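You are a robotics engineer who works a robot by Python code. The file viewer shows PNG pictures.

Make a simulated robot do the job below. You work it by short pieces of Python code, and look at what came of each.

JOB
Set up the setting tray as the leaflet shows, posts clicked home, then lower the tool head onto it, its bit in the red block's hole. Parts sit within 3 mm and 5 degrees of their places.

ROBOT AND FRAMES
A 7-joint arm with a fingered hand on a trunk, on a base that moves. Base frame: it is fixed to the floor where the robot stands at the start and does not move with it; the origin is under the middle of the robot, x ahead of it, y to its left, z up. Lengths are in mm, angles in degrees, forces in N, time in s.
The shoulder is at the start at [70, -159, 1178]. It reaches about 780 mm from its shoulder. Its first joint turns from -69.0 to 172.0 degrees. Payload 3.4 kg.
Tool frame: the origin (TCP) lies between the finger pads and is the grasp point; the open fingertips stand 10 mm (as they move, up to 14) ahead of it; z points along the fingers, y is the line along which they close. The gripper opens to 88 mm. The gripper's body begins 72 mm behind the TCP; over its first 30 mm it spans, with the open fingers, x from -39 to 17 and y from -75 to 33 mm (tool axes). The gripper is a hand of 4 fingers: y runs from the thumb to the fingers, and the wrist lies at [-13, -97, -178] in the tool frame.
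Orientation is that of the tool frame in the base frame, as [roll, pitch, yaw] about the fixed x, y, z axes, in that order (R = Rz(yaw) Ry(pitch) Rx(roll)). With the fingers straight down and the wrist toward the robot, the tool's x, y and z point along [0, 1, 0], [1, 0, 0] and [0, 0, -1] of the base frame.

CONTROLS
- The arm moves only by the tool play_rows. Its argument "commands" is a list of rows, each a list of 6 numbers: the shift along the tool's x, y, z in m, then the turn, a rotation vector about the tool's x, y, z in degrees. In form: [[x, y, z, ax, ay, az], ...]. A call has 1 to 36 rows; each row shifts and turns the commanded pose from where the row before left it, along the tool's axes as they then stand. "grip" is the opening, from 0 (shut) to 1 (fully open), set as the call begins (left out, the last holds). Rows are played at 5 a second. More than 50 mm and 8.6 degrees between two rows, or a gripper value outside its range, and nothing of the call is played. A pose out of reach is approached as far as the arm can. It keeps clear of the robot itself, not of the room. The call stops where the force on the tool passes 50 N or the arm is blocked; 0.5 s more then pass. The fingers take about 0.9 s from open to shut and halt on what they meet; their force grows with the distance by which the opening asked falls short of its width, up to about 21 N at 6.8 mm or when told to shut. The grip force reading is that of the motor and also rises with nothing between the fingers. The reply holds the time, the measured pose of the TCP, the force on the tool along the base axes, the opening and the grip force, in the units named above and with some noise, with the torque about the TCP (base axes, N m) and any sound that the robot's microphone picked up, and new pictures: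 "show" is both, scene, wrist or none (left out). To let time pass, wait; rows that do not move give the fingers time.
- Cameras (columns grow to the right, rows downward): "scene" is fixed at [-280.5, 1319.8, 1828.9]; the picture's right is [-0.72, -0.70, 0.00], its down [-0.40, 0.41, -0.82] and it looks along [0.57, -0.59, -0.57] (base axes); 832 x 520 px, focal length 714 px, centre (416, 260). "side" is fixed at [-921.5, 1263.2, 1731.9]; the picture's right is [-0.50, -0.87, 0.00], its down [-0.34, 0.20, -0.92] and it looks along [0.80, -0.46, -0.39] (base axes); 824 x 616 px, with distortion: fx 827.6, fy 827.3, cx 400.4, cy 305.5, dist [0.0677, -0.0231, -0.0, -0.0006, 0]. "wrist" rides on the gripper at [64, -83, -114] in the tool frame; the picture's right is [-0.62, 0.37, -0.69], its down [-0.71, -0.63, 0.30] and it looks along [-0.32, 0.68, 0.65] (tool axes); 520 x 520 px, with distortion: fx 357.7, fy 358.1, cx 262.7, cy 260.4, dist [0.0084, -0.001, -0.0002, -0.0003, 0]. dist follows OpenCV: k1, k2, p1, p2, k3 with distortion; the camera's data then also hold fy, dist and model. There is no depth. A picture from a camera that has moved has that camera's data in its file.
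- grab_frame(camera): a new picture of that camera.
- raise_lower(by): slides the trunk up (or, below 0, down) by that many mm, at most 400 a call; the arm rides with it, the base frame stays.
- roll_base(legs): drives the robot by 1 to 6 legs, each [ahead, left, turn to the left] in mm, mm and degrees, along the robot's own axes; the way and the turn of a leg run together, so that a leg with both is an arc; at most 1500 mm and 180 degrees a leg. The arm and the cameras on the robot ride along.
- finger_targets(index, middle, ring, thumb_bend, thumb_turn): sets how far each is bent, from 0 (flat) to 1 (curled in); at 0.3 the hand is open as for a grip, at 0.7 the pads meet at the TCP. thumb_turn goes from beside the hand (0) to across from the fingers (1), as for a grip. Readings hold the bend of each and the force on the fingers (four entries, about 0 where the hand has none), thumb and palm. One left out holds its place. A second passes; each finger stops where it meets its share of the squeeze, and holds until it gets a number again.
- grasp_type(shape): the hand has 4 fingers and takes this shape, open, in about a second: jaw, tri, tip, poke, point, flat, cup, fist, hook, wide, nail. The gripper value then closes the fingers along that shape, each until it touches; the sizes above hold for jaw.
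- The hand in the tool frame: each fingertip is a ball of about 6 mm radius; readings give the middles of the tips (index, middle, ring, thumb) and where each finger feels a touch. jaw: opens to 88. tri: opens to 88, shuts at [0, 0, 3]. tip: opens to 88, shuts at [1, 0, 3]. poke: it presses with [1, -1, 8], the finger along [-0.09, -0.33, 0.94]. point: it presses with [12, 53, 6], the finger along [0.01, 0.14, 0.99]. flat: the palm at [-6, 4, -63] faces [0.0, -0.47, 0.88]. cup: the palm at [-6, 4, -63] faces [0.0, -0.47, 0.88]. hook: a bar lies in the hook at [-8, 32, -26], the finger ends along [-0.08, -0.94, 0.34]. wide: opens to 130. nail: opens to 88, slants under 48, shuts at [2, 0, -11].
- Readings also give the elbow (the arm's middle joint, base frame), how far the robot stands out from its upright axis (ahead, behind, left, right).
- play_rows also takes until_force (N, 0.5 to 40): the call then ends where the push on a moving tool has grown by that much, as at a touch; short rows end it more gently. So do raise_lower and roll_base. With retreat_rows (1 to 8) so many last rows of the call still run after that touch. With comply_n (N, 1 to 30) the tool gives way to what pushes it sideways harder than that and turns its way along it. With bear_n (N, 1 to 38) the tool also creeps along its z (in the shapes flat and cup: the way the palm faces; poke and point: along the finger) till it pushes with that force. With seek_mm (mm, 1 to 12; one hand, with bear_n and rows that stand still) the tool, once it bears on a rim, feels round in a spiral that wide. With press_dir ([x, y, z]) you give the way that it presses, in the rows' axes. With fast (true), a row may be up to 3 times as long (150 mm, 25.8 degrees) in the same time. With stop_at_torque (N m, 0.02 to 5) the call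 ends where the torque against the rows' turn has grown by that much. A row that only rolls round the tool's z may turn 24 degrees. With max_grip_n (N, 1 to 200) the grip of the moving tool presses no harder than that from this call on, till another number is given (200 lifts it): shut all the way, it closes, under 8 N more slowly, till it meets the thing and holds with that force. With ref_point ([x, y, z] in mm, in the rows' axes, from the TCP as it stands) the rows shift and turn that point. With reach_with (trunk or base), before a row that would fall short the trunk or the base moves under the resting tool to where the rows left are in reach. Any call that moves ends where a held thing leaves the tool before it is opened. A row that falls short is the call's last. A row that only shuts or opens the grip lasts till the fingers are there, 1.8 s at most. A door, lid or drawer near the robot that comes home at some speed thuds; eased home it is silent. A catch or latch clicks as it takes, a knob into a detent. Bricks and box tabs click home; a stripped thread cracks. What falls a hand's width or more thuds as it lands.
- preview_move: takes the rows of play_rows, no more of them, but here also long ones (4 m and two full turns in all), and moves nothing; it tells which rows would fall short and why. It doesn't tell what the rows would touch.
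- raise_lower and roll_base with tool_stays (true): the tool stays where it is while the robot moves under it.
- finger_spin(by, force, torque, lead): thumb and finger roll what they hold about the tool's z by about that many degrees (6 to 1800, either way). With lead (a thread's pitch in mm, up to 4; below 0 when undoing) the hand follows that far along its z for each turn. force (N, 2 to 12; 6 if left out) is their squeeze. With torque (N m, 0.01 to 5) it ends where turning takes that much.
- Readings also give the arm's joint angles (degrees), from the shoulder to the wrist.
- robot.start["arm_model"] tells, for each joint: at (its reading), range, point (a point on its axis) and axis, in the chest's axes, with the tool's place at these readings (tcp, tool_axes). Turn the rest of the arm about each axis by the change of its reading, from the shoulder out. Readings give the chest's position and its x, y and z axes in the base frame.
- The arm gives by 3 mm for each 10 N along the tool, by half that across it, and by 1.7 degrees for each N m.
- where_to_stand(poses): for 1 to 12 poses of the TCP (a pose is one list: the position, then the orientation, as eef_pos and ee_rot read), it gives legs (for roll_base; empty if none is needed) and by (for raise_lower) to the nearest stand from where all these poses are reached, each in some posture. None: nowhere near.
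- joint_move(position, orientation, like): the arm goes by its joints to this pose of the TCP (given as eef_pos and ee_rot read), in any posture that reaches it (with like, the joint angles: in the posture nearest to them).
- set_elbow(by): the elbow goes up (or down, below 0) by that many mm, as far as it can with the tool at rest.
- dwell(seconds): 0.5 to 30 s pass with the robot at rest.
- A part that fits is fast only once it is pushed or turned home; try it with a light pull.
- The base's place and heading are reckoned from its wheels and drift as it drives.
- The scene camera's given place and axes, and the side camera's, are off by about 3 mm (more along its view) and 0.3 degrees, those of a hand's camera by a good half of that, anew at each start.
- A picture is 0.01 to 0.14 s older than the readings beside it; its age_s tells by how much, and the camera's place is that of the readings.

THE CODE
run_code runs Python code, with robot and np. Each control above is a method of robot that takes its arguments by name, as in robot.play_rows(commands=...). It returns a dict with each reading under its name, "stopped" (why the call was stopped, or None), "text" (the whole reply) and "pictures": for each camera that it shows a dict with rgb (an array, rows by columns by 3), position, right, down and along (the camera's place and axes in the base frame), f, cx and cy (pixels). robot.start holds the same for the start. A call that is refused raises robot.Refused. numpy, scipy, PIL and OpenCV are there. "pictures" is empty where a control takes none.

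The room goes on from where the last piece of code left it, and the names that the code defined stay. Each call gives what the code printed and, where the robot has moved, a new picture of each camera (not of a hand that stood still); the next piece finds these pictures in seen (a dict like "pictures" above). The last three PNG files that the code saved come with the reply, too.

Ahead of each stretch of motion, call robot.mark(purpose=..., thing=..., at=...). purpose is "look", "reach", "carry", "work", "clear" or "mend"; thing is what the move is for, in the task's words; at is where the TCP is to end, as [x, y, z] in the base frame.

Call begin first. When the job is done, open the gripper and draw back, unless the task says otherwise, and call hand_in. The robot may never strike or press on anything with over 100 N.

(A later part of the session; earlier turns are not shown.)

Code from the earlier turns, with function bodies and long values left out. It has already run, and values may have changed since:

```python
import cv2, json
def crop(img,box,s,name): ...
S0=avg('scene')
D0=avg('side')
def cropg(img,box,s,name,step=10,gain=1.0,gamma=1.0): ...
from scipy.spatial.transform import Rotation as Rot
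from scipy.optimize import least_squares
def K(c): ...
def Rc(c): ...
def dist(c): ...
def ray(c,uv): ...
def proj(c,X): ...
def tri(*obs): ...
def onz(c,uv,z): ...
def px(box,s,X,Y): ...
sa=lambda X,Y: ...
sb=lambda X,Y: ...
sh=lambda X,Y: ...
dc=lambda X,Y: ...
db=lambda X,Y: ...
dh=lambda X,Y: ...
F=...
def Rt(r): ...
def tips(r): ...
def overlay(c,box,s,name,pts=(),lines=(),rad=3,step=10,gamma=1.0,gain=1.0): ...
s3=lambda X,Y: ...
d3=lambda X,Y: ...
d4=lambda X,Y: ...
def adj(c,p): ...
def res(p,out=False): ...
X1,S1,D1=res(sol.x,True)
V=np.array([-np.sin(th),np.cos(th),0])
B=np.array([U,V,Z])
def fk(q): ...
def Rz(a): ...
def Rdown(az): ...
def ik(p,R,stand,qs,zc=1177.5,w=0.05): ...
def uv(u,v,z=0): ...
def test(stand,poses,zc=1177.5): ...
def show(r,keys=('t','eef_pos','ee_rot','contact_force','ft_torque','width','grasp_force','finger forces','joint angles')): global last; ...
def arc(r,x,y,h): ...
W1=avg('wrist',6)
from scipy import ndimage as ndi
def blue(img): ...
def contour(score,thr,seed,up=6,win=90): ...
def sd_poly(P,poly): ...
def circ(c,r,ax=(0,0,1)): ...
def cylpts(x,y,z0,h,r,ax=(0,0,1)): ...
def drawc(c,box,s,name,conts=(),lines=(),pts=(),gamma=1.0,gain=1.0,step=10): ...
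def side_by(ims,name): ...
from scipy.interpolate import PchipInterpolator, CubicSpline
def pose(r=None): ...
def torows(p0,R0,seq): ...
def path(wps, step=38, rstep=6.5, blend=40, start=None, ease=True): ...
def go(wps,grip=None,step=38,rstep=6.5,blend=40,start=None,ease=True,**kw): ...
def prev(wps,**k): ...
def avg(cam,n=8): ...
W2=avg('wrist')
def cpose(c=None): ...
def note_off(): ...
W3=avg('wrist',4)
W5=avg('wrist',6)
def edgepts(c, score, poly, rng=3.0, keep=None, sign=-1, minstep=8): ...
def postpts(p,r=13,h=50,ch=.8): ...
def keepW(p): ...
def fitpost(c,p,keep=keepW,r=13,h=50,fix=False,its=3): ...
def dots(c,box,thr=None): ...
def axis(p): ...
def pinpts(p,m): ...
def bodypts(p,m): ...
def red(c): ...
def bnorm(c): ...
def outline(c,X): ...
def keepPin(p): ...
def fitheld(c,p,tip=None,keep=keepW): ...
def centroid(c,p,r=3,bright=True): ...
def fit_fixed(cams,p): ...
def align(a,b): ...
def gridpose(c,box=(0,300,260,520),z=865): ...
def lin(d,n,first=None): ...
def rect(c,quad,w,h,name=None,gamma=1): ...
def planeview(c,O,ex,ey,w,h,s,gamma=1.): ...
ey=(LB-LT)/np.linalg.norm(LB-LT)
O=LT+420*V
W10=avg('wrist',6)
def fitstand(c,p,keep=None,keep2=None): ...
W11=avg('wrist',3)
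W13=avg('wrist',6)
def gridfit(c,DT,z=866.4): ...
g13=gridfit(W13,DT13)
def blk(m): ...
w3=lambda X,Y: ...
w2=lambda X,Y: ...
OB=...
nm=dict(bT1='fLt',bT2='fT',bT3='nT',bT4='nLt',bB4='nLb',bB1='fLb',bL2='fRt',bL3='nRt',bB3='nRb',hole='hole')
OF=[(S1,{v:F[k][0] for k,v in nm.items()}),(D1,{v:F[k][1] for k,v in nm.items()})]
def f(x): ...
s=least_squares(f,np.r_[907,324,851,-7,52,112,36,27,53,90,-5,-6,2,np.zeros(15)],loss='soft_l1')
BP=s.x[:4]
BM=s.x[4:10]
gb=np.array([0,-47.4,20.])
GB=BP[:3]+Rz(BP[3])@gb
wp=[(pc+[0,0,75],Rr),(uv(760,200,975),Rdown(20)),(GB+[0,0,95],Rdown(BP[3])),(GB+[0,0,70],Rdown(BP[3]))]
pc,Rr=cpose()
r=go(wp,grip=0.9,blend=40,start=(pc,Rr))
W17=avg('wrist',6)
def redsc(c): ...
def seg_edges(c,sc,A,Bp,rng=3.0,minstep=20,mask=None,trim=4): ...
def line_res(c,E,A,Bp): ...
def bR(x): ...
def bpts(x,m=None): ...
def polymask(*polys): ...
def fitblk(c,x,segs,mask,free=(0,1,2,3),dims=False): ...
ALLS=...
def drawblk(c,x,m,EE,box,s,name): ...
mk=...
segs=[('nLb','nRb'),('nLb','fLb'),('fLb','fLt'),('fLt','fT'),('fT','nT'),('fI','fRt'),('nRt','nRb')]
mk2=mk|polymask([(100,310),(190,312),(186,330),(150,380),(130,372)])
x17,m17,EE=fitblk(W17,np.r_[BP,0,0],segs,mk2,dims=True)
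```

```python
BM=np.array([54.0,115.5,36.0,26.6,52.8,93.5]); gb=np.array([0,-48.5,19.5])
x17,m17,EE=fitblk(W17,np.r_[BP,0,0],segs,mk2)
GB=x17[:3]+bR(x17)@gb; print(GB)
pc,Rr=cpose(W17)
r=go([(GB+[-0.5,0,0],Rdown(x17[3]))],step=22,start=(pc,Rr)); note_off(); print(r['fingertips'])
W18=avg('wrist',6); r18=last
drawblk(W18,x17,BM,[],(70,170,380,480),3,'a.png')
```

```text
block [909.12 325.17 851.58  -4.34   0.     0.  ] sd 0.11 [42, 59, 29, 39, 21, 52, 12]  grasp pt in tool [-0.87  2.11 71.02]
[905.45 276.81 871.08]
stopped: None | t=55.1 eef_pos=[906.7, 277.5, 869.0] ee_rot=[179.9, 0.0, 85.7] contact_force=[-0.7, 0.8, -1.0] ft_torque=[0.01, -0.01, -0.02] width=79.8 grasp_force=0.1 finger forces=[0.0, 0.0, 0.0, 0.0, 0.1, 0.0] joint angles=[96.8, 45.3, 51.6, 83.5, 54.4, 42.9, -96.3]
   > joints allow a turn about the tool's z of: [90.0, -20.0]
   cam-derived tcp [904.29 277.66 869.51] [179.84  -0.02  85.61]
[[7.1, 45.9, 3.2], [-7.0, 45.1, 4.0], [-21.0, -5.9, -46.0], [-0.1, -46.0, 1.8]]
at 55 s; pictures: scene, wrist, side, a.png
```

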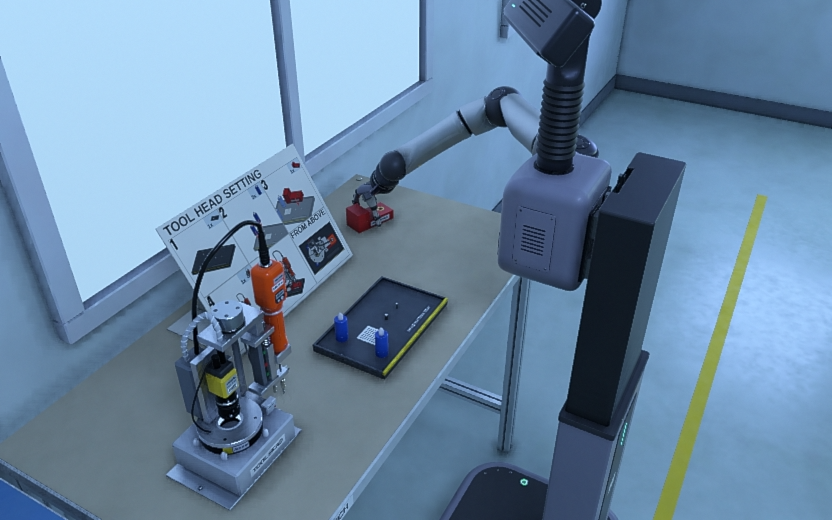

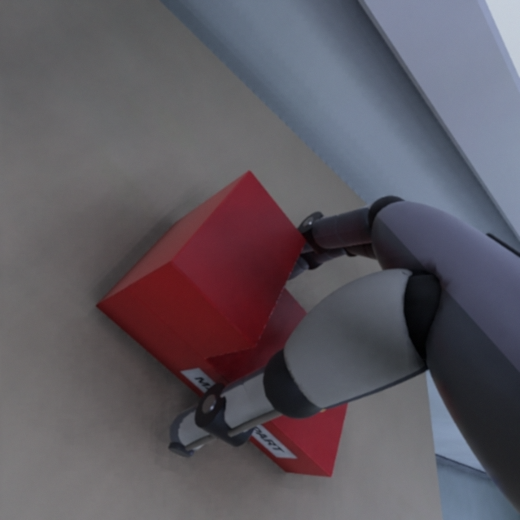

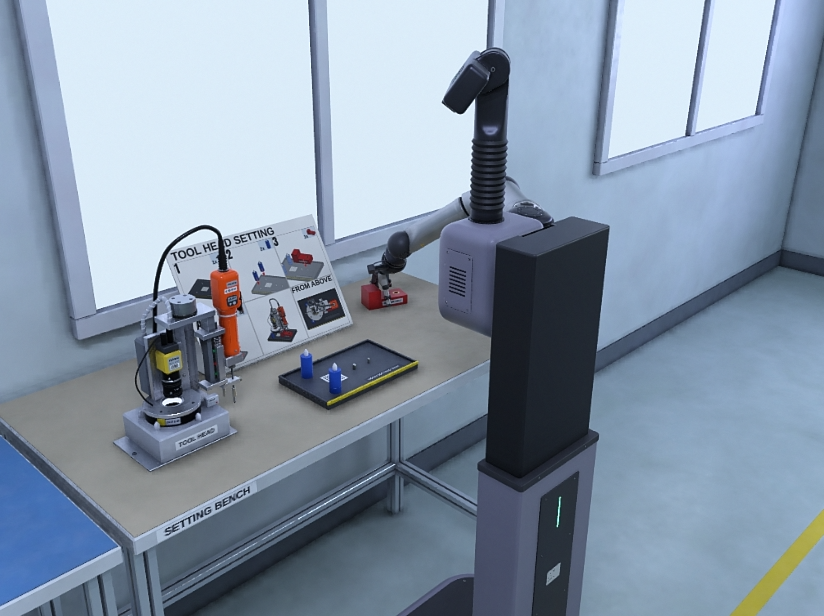

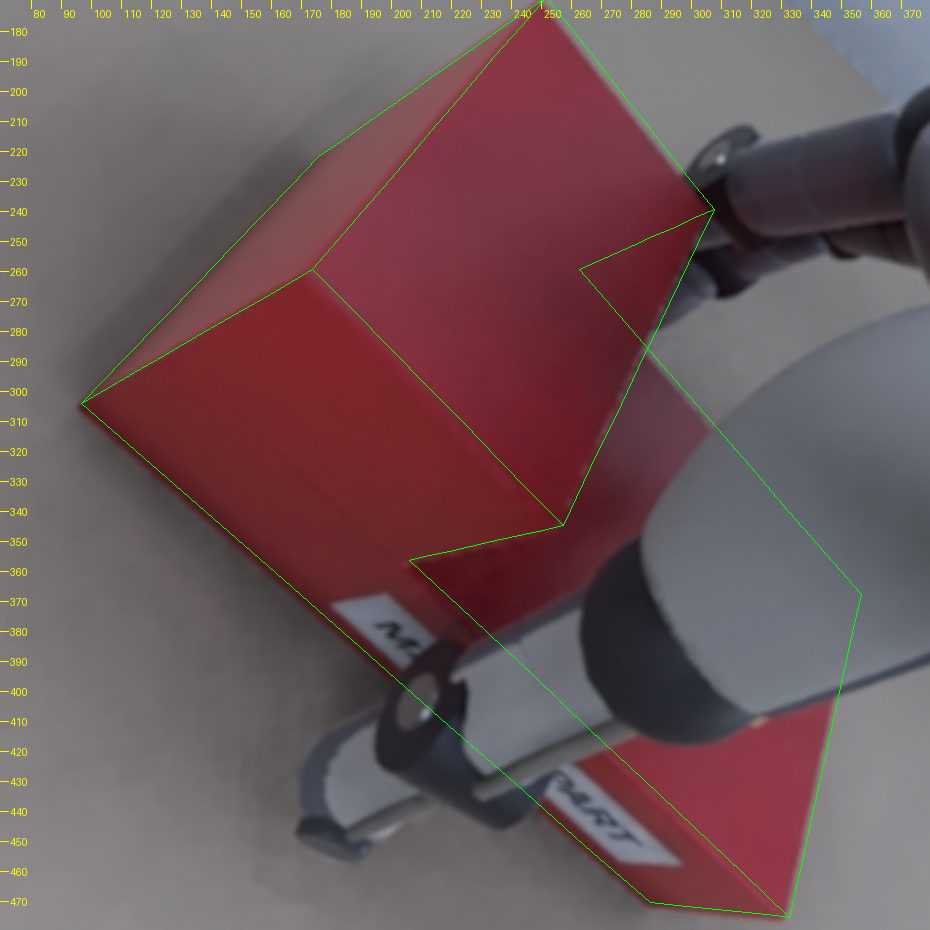

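```python
mkH=polymask([(165,405),(205,380),(258,362),(280,330),(300,300),(520,200),(520,420),(350,408),(300,425),(265,430),(300,460),(290,465),(235,455),(165,470)],[(175,368),(200,362),(225,385),(205,400)],[(275,290),(298,222),(520,150),(520,300),(300,300)],[(180,325),(275,325),(275,400),(180,380)])
segH=[('nLb','nRb'),('nLb','fLb'),('fLb','fLt'),('fLt','fT'),('fT','nT'),('fI','fRt'),('nRt','nRb'),('fRt','nRt')]
x18,m18,EE=fitblk(W18,x17,segH,mkH,dims=True)
x18,m18,EE=fitblk(W18,x17,segH,mkH,free=range(6))
r=show(robot.play_rows(commands=[[0]*6],grip=0.0)); note_off(); print(r['fingertips'],r.get('touch'))
W19=avg('wrist',4)
x19,m19,EE=fitblk(W19,x18,segH,mkH,free=range(6))
drawblk(W19,x19,BM,EE,(70,160,380,490),3,'a.png')
```

```text
block [908.44 325.41 851.68  -4.27   0.     0.  ] sd 0.13 [78, 70, 53, 46, 13, 3, 24, 38] [ 54.37 115.53  36.17  25.91  52.    93.5 ] grasp pt in tool [-0.57  0.59 -1.67]
block [908.58 325.34 850.94  -4.37  -0.06   0.02] sd 0.17 [76, 69, 54, 46, 12, 3, 25, 37]  grasp pt in tool [-0.61  0.65 -0.98]
stopped: None | t=57.0 eef_pos=[907.0, 277.7, 868.8] ee_rot=[179.9, 0.0, 85.7] contact_force=[0.5, 0.3, 0.3] ft_torque=[-0.01, -0.02, 0.02] width=49.2 grasp_force=20.9 finger forces=[6.2, 6.9, 0.0, 0.0, 12.4, 0.0] joint angles=[96.7, 45.3, 51.6, 83.5, 54.4, 42.9, -96.2]
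   > mean force: [0.21, 0.22, -0.08]
   > joints allow a turn about the tool's z of: [90.0, -20.0]
   cam-derived tcp [904.56 277.84 869.3 ] [179.84  -0.03  85.59]
[[7.5, 27.5, 2.8], [-6.5, 27.9, 2.4], [-21.7, -5.8, -47.3], [-0.1, -33.5, 2.8]] [[6.6, 24.9, 3.0], [-6.5, 24.7, 2.9], None, [-0.1, -29.5, 3.1]]
block [908.31 325.29 851.12  -4.34  -0.07  -0.08] sd 0.17 [78, 69, 54, 45, 12, 5, 25, 36]  grasp pt in tool [-0.88  0.13 -1.38]
at 57 s; pictures: scene, wrist, side, a.png
```

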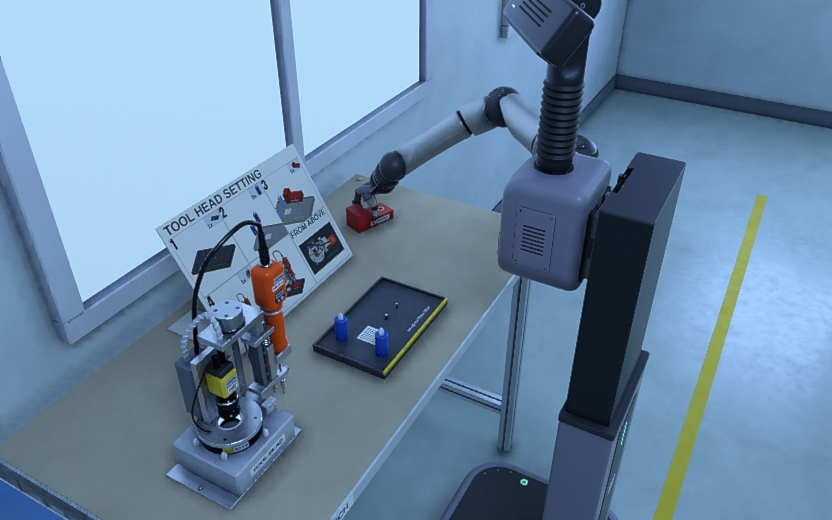

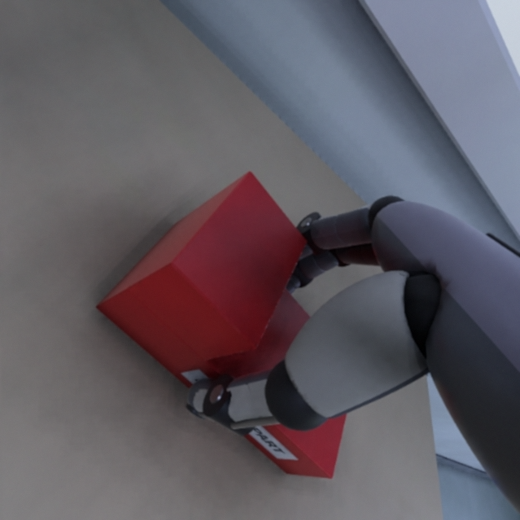

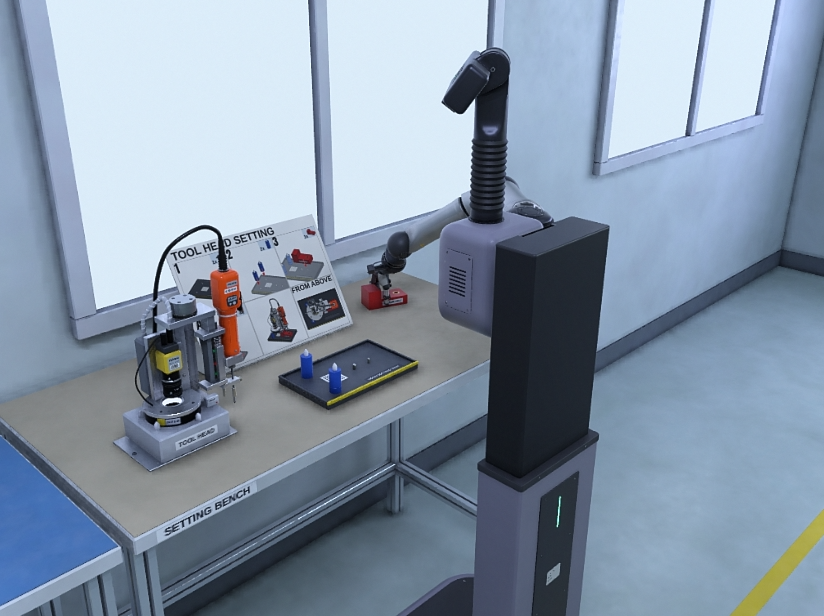

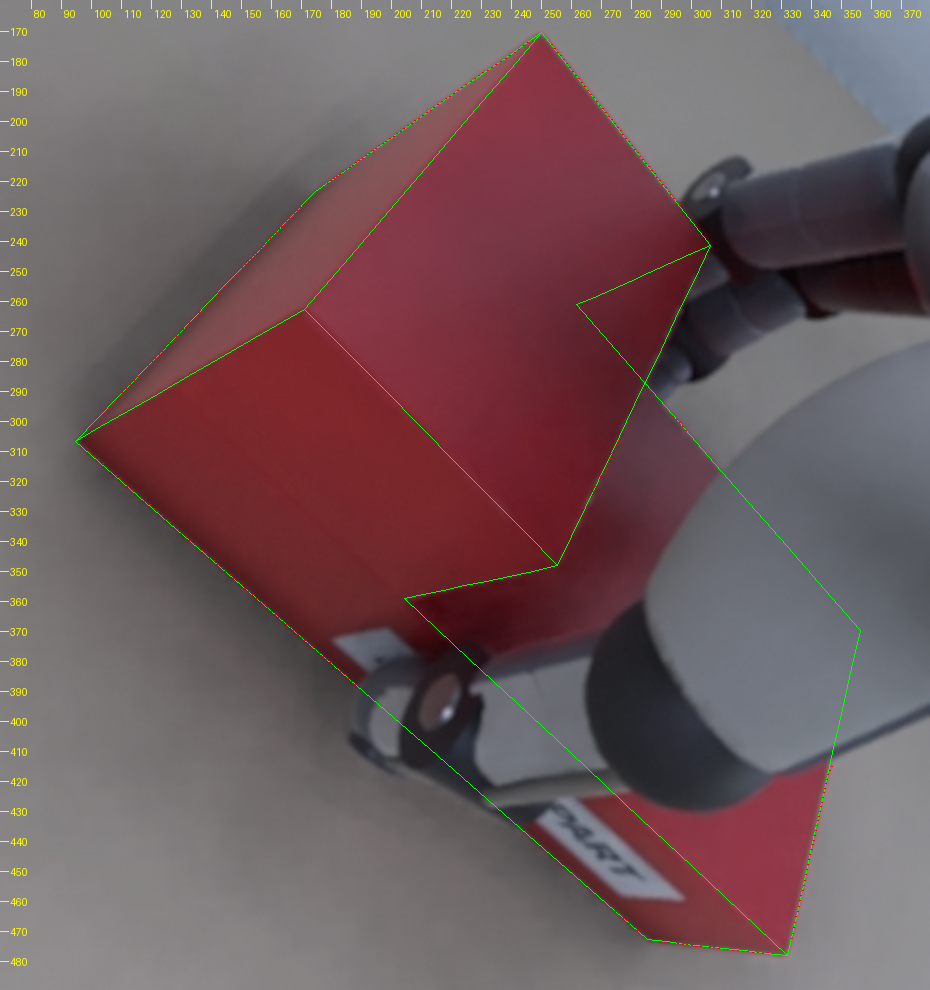

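```python
TO=np.array([558.6,584.0,866.0]); TA_=15.63
def tray(a,b,h=0): return TO+Rz(TA_)@np.array([a,b,h])
robot.mark(purpose='carry',thing='red block',at=[float(x) for x in tray(0,-87.7,19)])
pc,Rr=cpose(); xt=(Rr.T@(x19[:3]-pc),Rr.T@bR(x19))
r=go([(pc+[0,0,55],Rr)],step=18,start=(pc,Rr)); note_off(); print(r['fingertips'],r.get('touch'))
W20=avg('wrist',4)
def guess(c,xt):
    pc,Rr=cpose(c); e=Rot.from_matrix(Rr@xt[1]).as_euler('xyz',degrees=True); return np.r_[pc+Rr@xt[0],e[2],e[0],e[1]]
x20,_,EE=fitblk(W20,guess(W20,xt),segH,mkH,free=range(6))
```

```text
stopped: None | t=58.5 eef_pos=[905.9, 276.1, 922.0] ee_rot=[179.9, 0.0, 85.7] contact_force=[0.1, -0.3, -5.7] ft_torque=[0.03, -0.02, -0.02] width=43.3 grasp_force=21.1 finger forces=[9.7, 9.9, 0.0, 0.1, 19.7, 0.1] joint angles=[102.8, 49.1, 54.2, 88.4, 59.2, 48.6, -102.4]
   > joints allow a turn about the tool's z of: [90.0, -30.0]
   cam-derived tcp [906.02 276.52 924.33] [179.89  -0.03  85.64]
[[7.5, 27.5, 2.8], [-6.5, 27.9, 2.4], [-21.0, -3.7, -54.6], [-0.1, -33.5, 2.8]] [[7.4, 24.1, 2.6], [-6.8, 25.4, 2.0], None, [-0.8, -28.6, 3.1]]
block [909.43 324.16 905.98  -4.15   0.2   -0.13] sd 0.17 [79, 70, 54, 46, 14, 6, 25, 35]  grasp pt in tool [-0.8  -0.08 -0.99]
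at 59 s; pictures: scene, wrist, side
```

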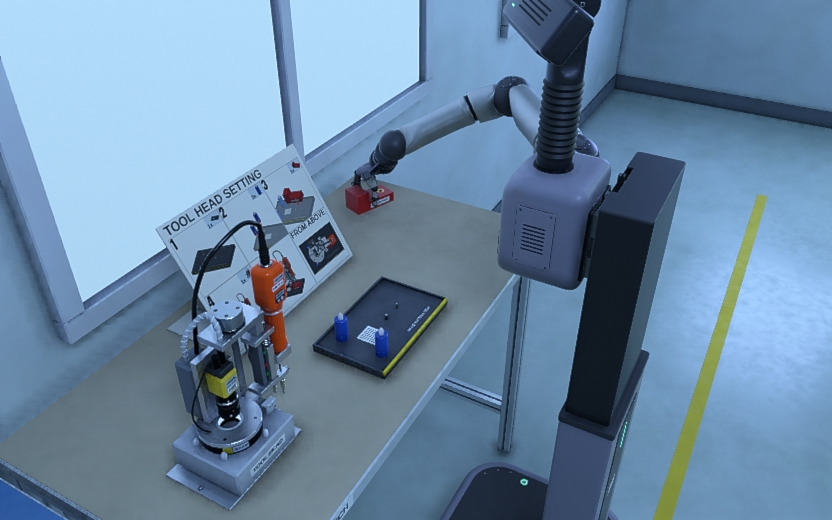

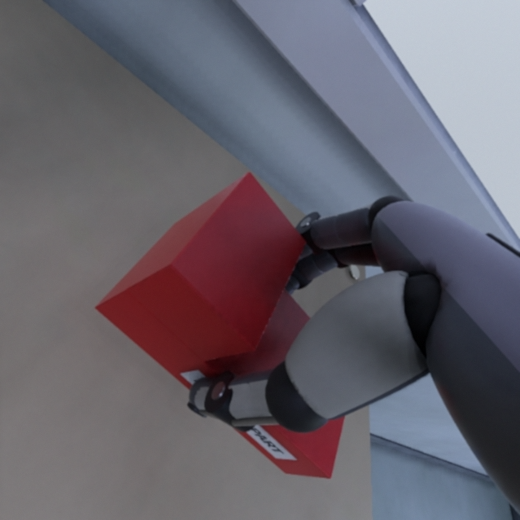

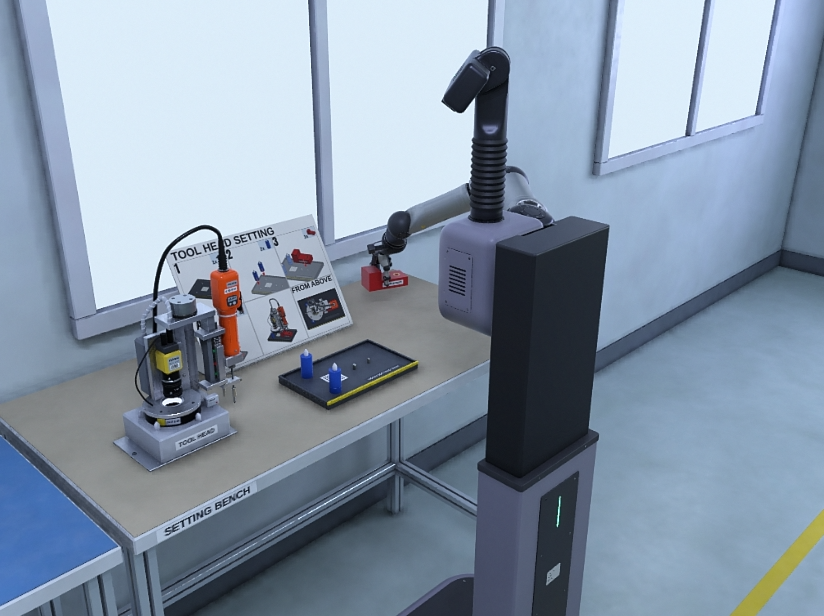

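```python
pc,Rr=cpose(); xt=(Rr.T@(x20[:3]-pc),Rr.T@bR(x20))
BL=-39.2
def toolfor(xt,o,Rb):
    Rn=Rb@xt[1].T; return o-Rn@xt[0],Rn
t1,Rn=toolfor(xt,tray(0,BL,27),Rz(TA_)); print(t1)
wp=[(uv(810,75,928),Rdown(3)),(t1+[8,-25,10],Rn),(t1,Rn)]
prev(wp+[(t1-[0,0,32],Rn)],start=(pc,Rr))
r=go(wp,step=32,blend=50,start=(pc,Rr)); note_off(); print(r['trunk travel left (down, up)'])
W21=avg('wrist',6); r21=last
x21,_,EE=fitblk(W21,guess(W21,xt),segH,mkH,free=range(6))
```

```text
[582.1  500.33 911.51]
14 rows every row is in reach
fingertips at the last pose, as now bent (base frame): [[607.0, 515.0, 877.0], [611.0, 501.0, 877.0], [584.0, 479.0, 935.0], [550.0, 492.0, 877.0]]
stopped: None | t=62.1 eef_pos=[580.8, 500.1, 910.7] ee_rot=[-179.9, 0.1, 105.5] contact_force=[0.4, 0.2, -6.4] ft_torque=[-0.04, 0.0, 0.02] width=43.3 grasp_force=21.1 finger forces=[9.6, 9.8, 0.1, 0.0, 19.6, 0.0] joint angles=[94.9, 16.6, 63.8, 131.3, 44.0, 87.2, -56.8]
   > joints allow a turn about the tool's z of: [270.0, -190.0]
   cam-derived tcp [581.75 499.98 911.75] [180.    -0.05 105.37]
[-815.0, 25.0]
block [568.63 545.87 892.71  15.68  -0.25  -0.31] sd 0.18 [80, 70, 53, 46, 21, 5, 24, 35]  grasp pt in tool [-0.69 -0.33 -0.68]
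at 62 s; pictures: scene, wrist, side
```

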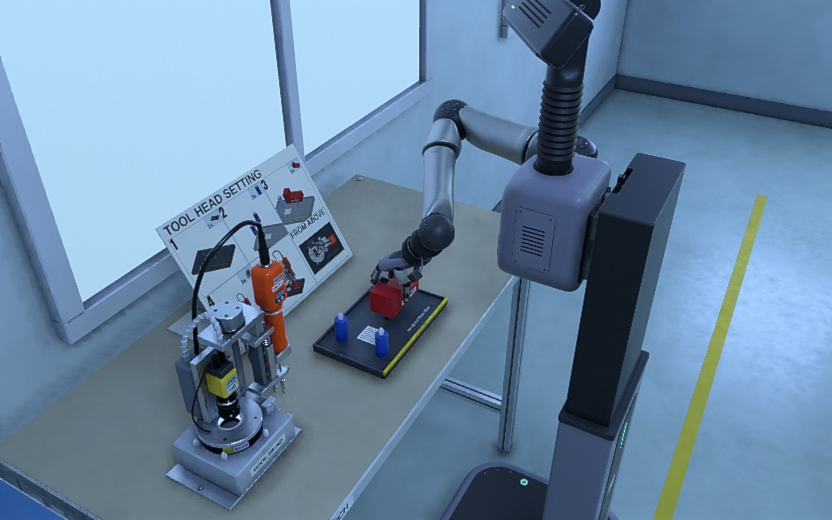

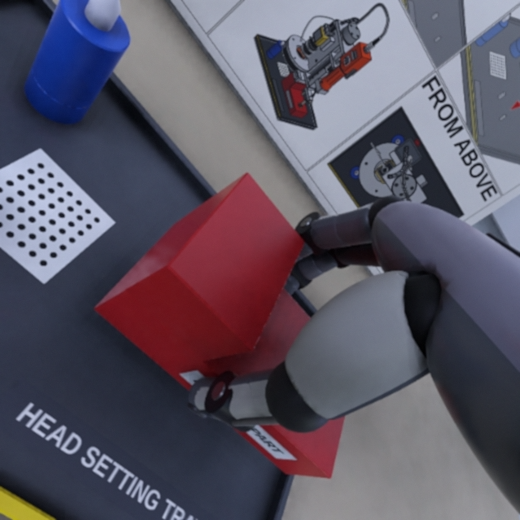

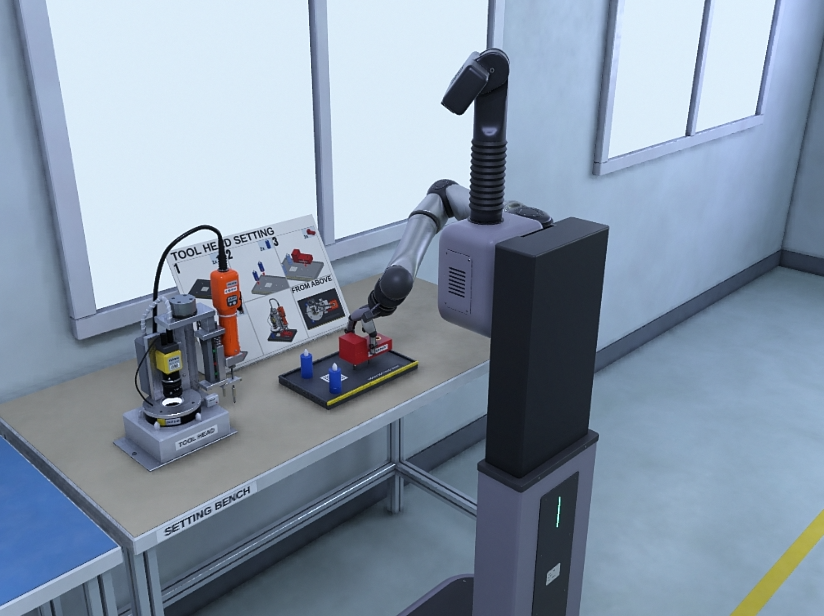

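```python
DT21=dots(W21,(0,145,120,290)); g21=gridfit(W21,DT21)
print('block origin in tray frame',Rz(-g21[1])@(x21[:3]-g21[0]),x21[3]-g21[1])
planeview(W21,O+150*ey-140*V,-V,ey,150,150,7,.8).save('a.png')
planeview(W21,O+180*ey-275*V,-V,ey,140,110,10,.8).save('b.png')
planeview(W21,O+60*ey-260*V,-V,ey,160,110,8,.8).save('c.png')
```

```text
grid centre [558.73 584.47 866.32] ang 15.57 sd 0.07 43
block origin in tray frame [ -0.83 -39.84  26.39] 0.10738233834635125
at 62 s; pictures: a.png, b.png, c.png
```

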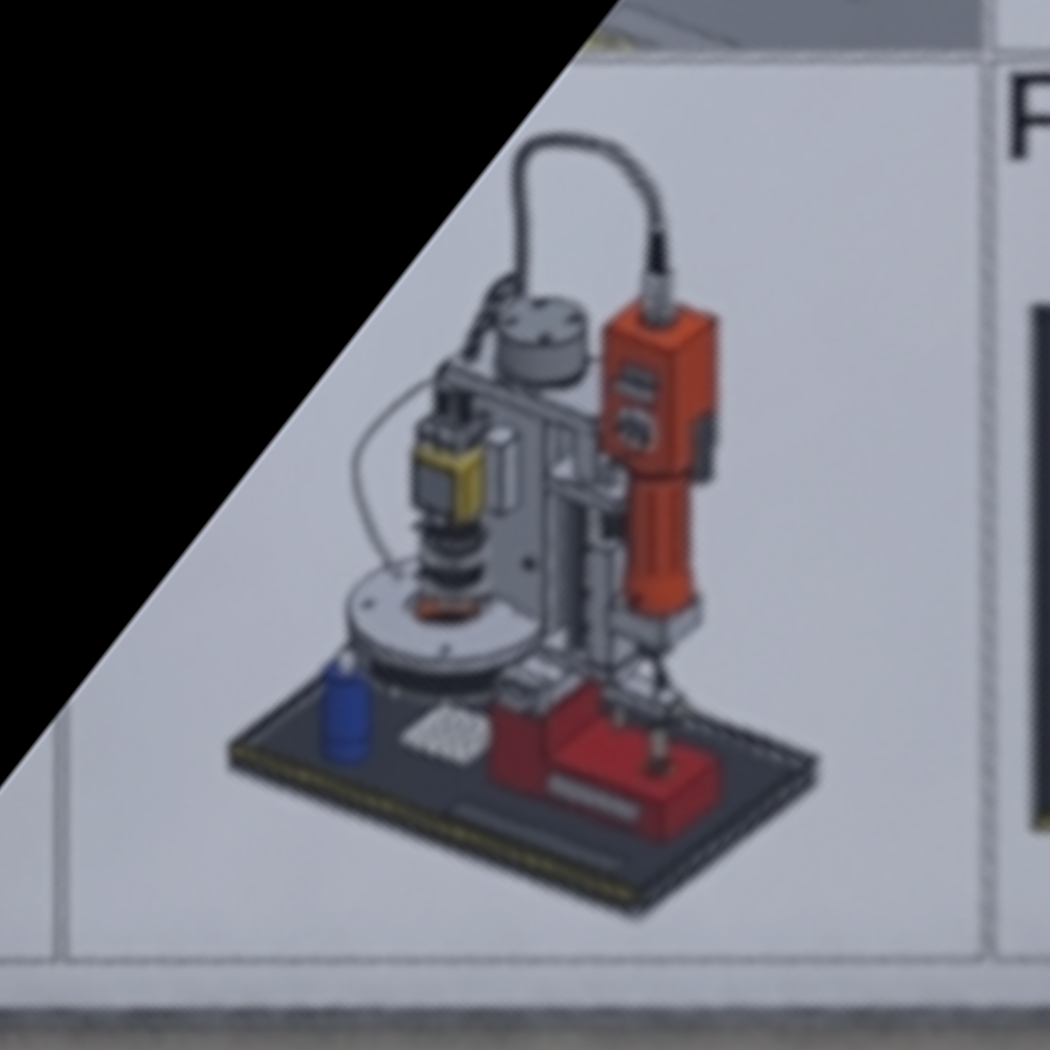

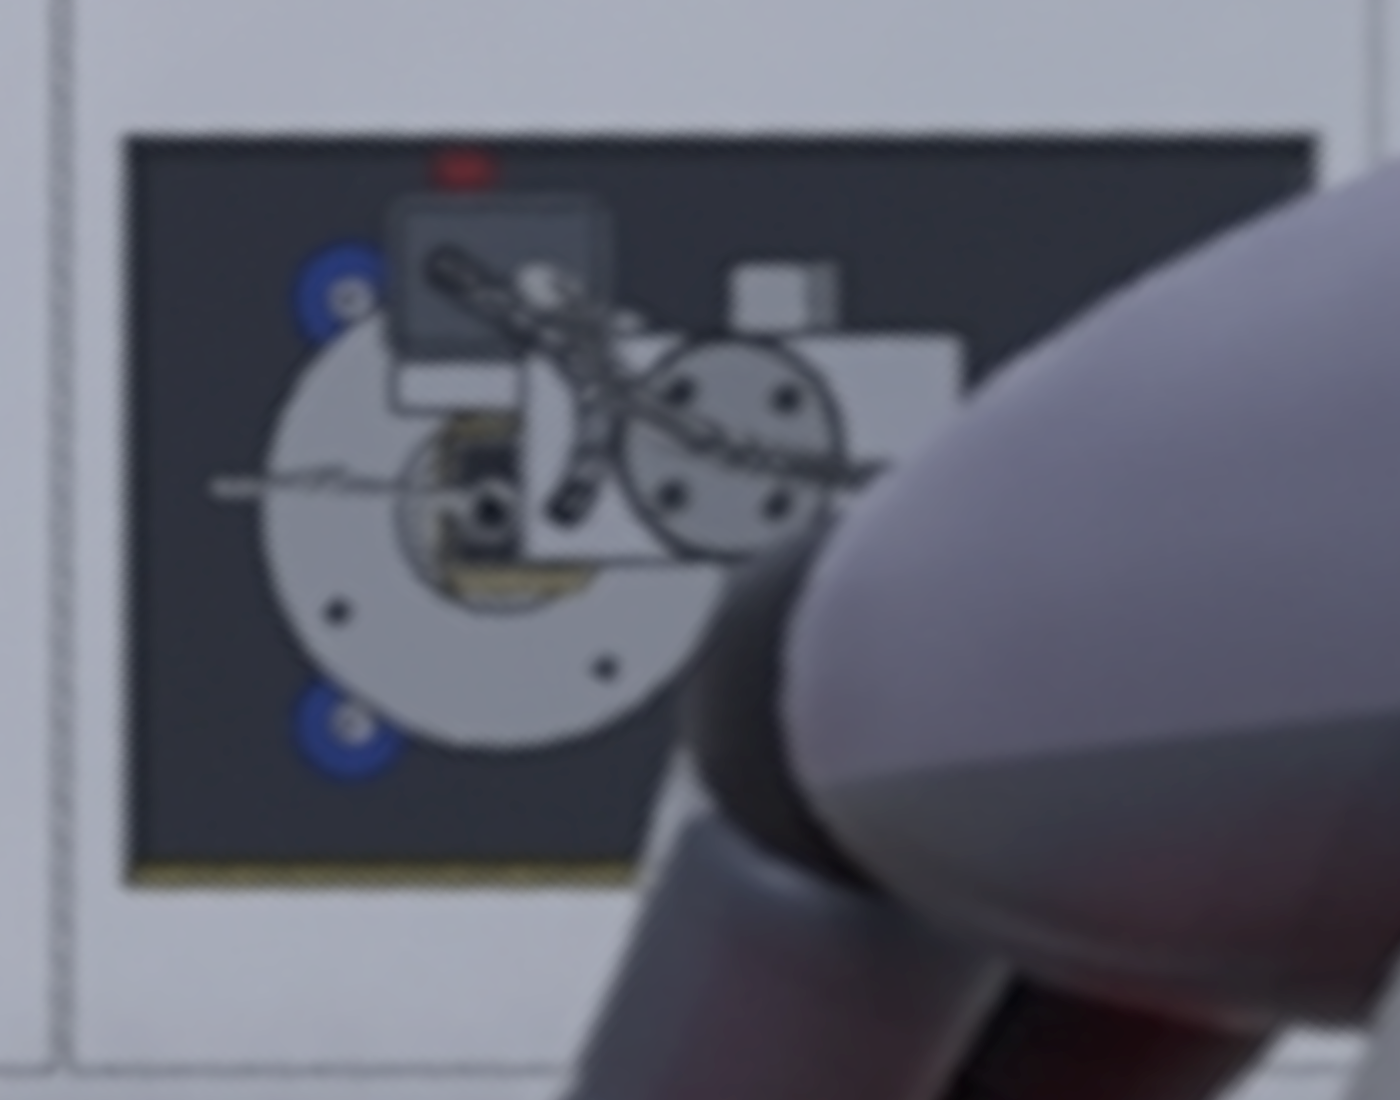

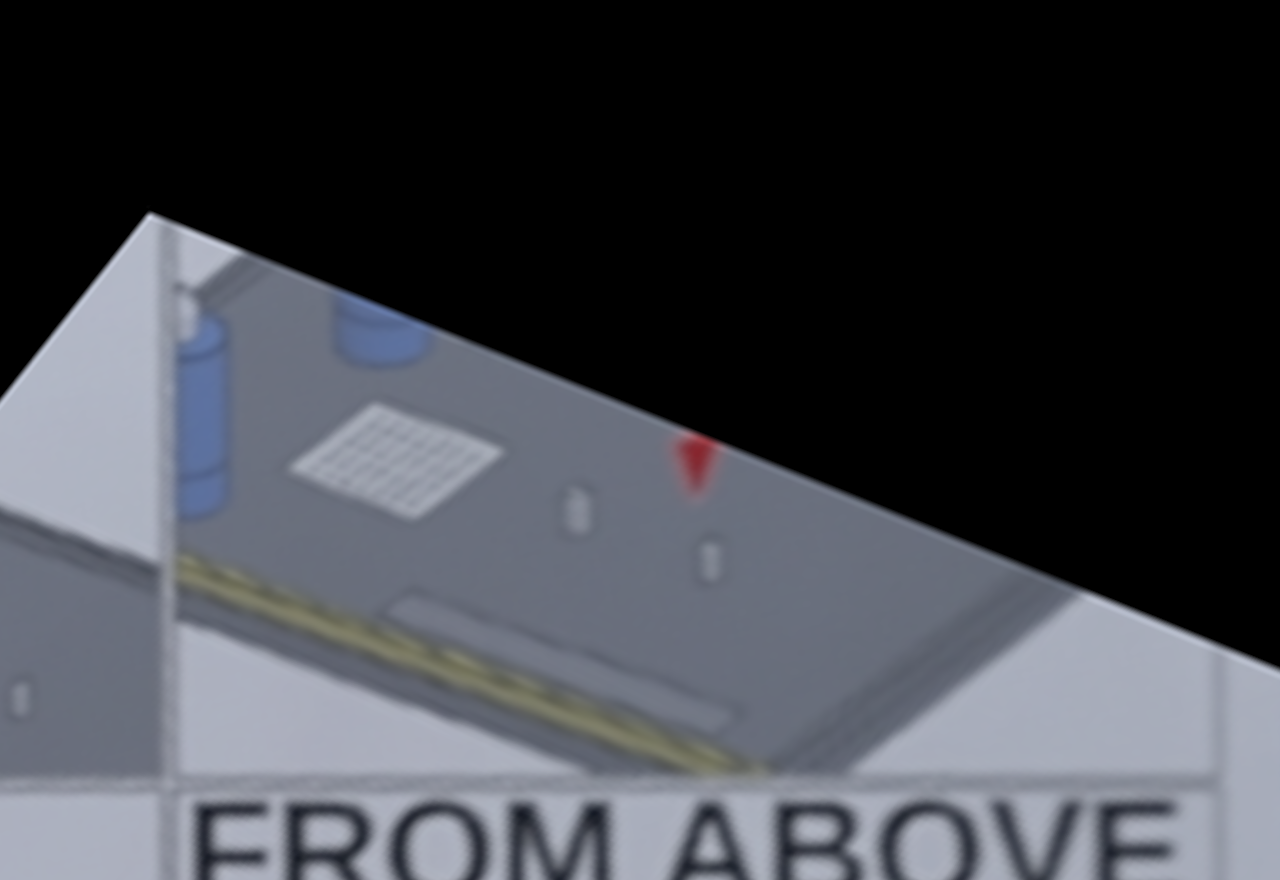

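```python
BL=-41.4
d=Rz(g21[1])@np.array([0.83,BL+39.84,0])
rows=lin([0,0,-8],2,first=d)+lin([0,0,-24],14)
r=show(robot.play_rows(commands=rows,until_force=7)); note_off()
W22=avg('wrist',4)
x22,_,EE=fitblk(W22,guess(W22,xt),segH,mkH,free=range(6))
DT22=dots(W22,(0,110,150,290)); g22=gridfit(W22,DT22)
print('block origin in tray frame',Rz(-g22[1])@(x22[:3]-g22[0]),x22[3]-g22[1])
```

```text
stopped: None | t=65.6 eef_pos=[583.8, 498.6, 883.4] ee_rot=[-179.9, -0.1, 105.6] contact_force=[-0.4, -2.2, -0.5] ft_torque=[0.04, 0.03, 0.01] width=43.3 grasp_force=21.3 finger forces=[9.6, 10.1, 0.0, 0.0, 19.9, 0.1] joint angles=[92.2, 15.6, 59.8, 128.9, 39.3, 85.4, -55.1]
   > joints allow a turn about the tool's z of: [280.0, -220.0]
   cam-derived tcp [582.87 497.72 884.09] [179.91  -0.13 105.51]
block [569.63 543.28 865.36  15.99  -0.1   -0.45] sd 0.17 [79, 70, 53, 45, 21, 5, 24, 35]  grasp pt in tool [-1.03 -0.33 -0.86]
grid centre [558.38 584.05 866.12] ang 15.65 sd 0.06 46
block origin in tray frame [ -0.18 -42.3   -0.76] 0.3422554164075997
at 66 s; pictures: scene, wrist, side
```

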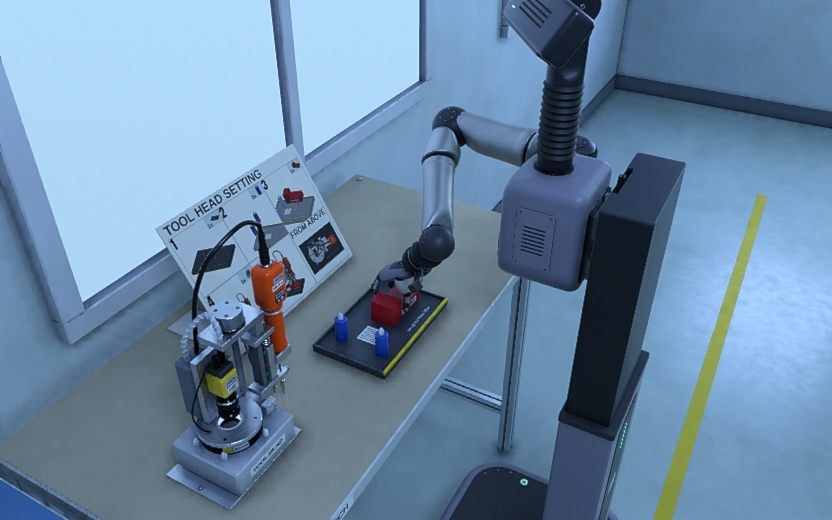

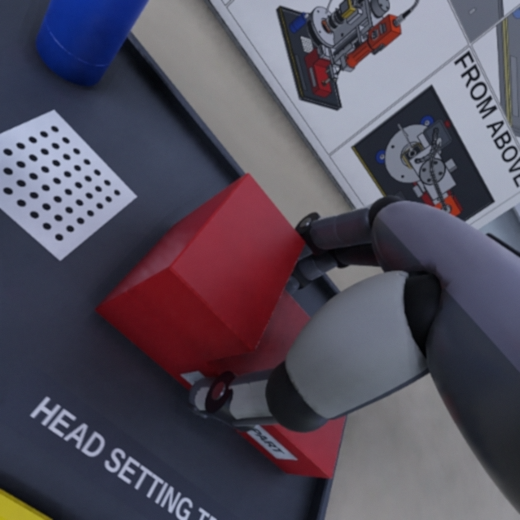

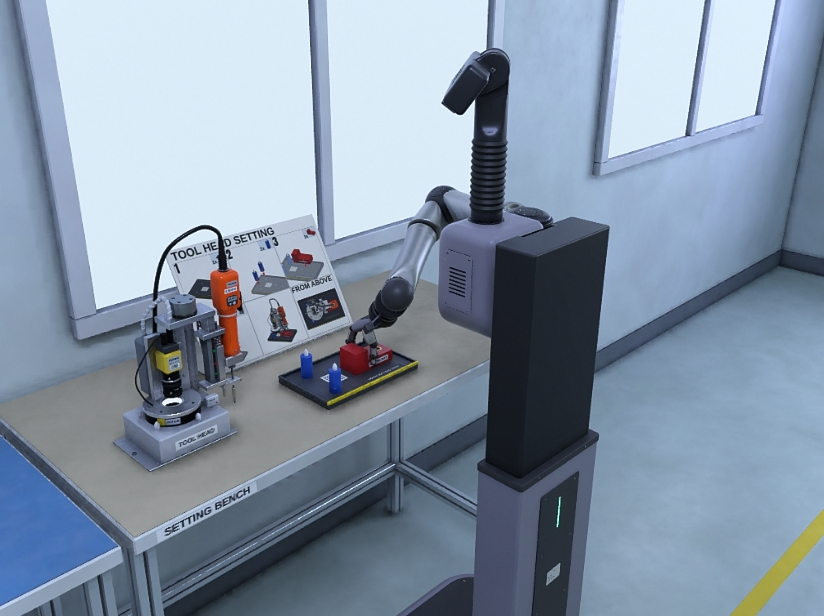

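```python
cS=np.array([sh(*p) for p in [(440,200),(433,130),(424,80),(405,55),(380,48),(350,55),(310,85),(265,130),(215,200),(180,270),(160,345),(157,430),(162,500),(168,575)]])
cD=np.array([dh(*p) for p in [(590,260),(585,180),(576,120),(560,85),(530,64),(497,58),(460,68),(400,98),(340,145),(295,200),(265,280),(251,370),(247,470),(249,585)]])
def dens(c,n=400):
    s=np.r_[0,np.cumsum(np.linalg.norm(np.diff(c,axis=0),axis=1))]; return CubicSpline(s,c)(np.linspace(0,s[-1],n))
HC=np.array([739.6,774.0,905.])  # ring centre, bench axes, fixed frame
# the leaflet's plan view gives a as a function of b
plan_b=np.array([-139.5,-100,-75,-52,-30,-20,-12,-9.5]); plan_a=np.array([0,4.5,8,13,25,36,47,52])
for c,C in((S1,dens(cS,22)),(D1,dens(cD,22))):
    out=[]
    for q in C:
        o,d=ray(c,q); t=np.linspace(700,2200,6000); X=(o+t[:,None]*d)@B.T-HC
        e=np.abs(X[:,0]-np.interp(X[:,1],plan_b,plan_a)); out.append(X[np.argmin(e)])
    print(np.round(out).astype(int).tolist())
sp=[((262,515),(325,505)),((210,415),(285,415)),((122,590),(197,598))]
for a,b in sp: X,e=tri((S1,sh(*a)),(D1,dh(*b))); print('spiral',B@X-HC,e)
for k in('fl1','fl2','fl3','fl4','plateNL','plateNR','bit','pin','rh1','rh2','loc1','loc2','standFL','standNR'): print(k,B@X1[k]-HC)
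print('drv',B@tri((S1,F['drvtop'][0]),(D1,F['drvtop'][1]))[0]-HC)
cropg(S0['rgb'],(185,290,295,380),10,'a.png',10)
cropg(D0['rgb'],(135,285,245,365),10,'b.png',10)
```

```text
[[0, -138, 269], [0, -138, 288], [0, -140, 305], [0, -140, 322], [1, -132, 341], [3, -114, 353], [5, -97, 355], [7, -83, 351], [9, -69, 346], [12, -57, 340], [16, -47, 331], [20, -39, 320], [24, -31, 308], [30, -26, 294], [35, -21, 278], [39, -18, 261], [43, -15, 243], [45, -13, 225], [47, -12, 206], [49, -11, 186], [51, -10, 167], [52, -8, 147]]
[[0, -138, 268], [0, -138, 285], [0, -139, 302], [0, -138, 319], [1, -134, 336], [2, -122, 349], [4, -106, 355], [6, -90, 353], [8, -75, 349], [11, -61, 342], [15, -49, 334], [20, -39, 323], [25, -30, 310], [31, -25, 295], [35, -21, 278], [39, -18, 261], [42, -15, 244], [45, -14, 227], [47, -12, 209], [49, -11, 192], [51, -10, 174], [52, -9, 156]]
spiral [-10.28  -8.69 207.2 ] [ 0.92 -1.05 -0.93  0.69]
spiral [ 21.52 -17.72 233.5 ] [-0.71  0.85  0.72 -0.56]
spiral [ 54.18  12.14 155.84] [ 0.49 -0.52 -0.49  0.33]
fl1 [ 24.59 -65.11 222.86]
fl2 [ -0.03 -62.24 223.87]
fl3 [  3.27 -39.57 223.09]
fl4 [ 29.06 -42.77 221.79]
plateNL [-14.66  -3.22 194.45]
plateNR [ -12.13 -104.49  190.54]
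bit [  -1.17 -137.05  -29.86]
pin [  -2.49 -113.94   -5.28]
rh1 [-21.74  35.63  29.75]
rh2 [-35.92 -23.89  30.81]
loc1 [-30.87  51.12  18.78]
loc2 [-57.88 -20.22  18.69]
standFL [68.03 68.66  0.5 ]
standNR [-66.03 -80.27  -0.35]
drv [  -0.29 -137.4   260.69]
at 66 s; pictures: a.png, b.png
```

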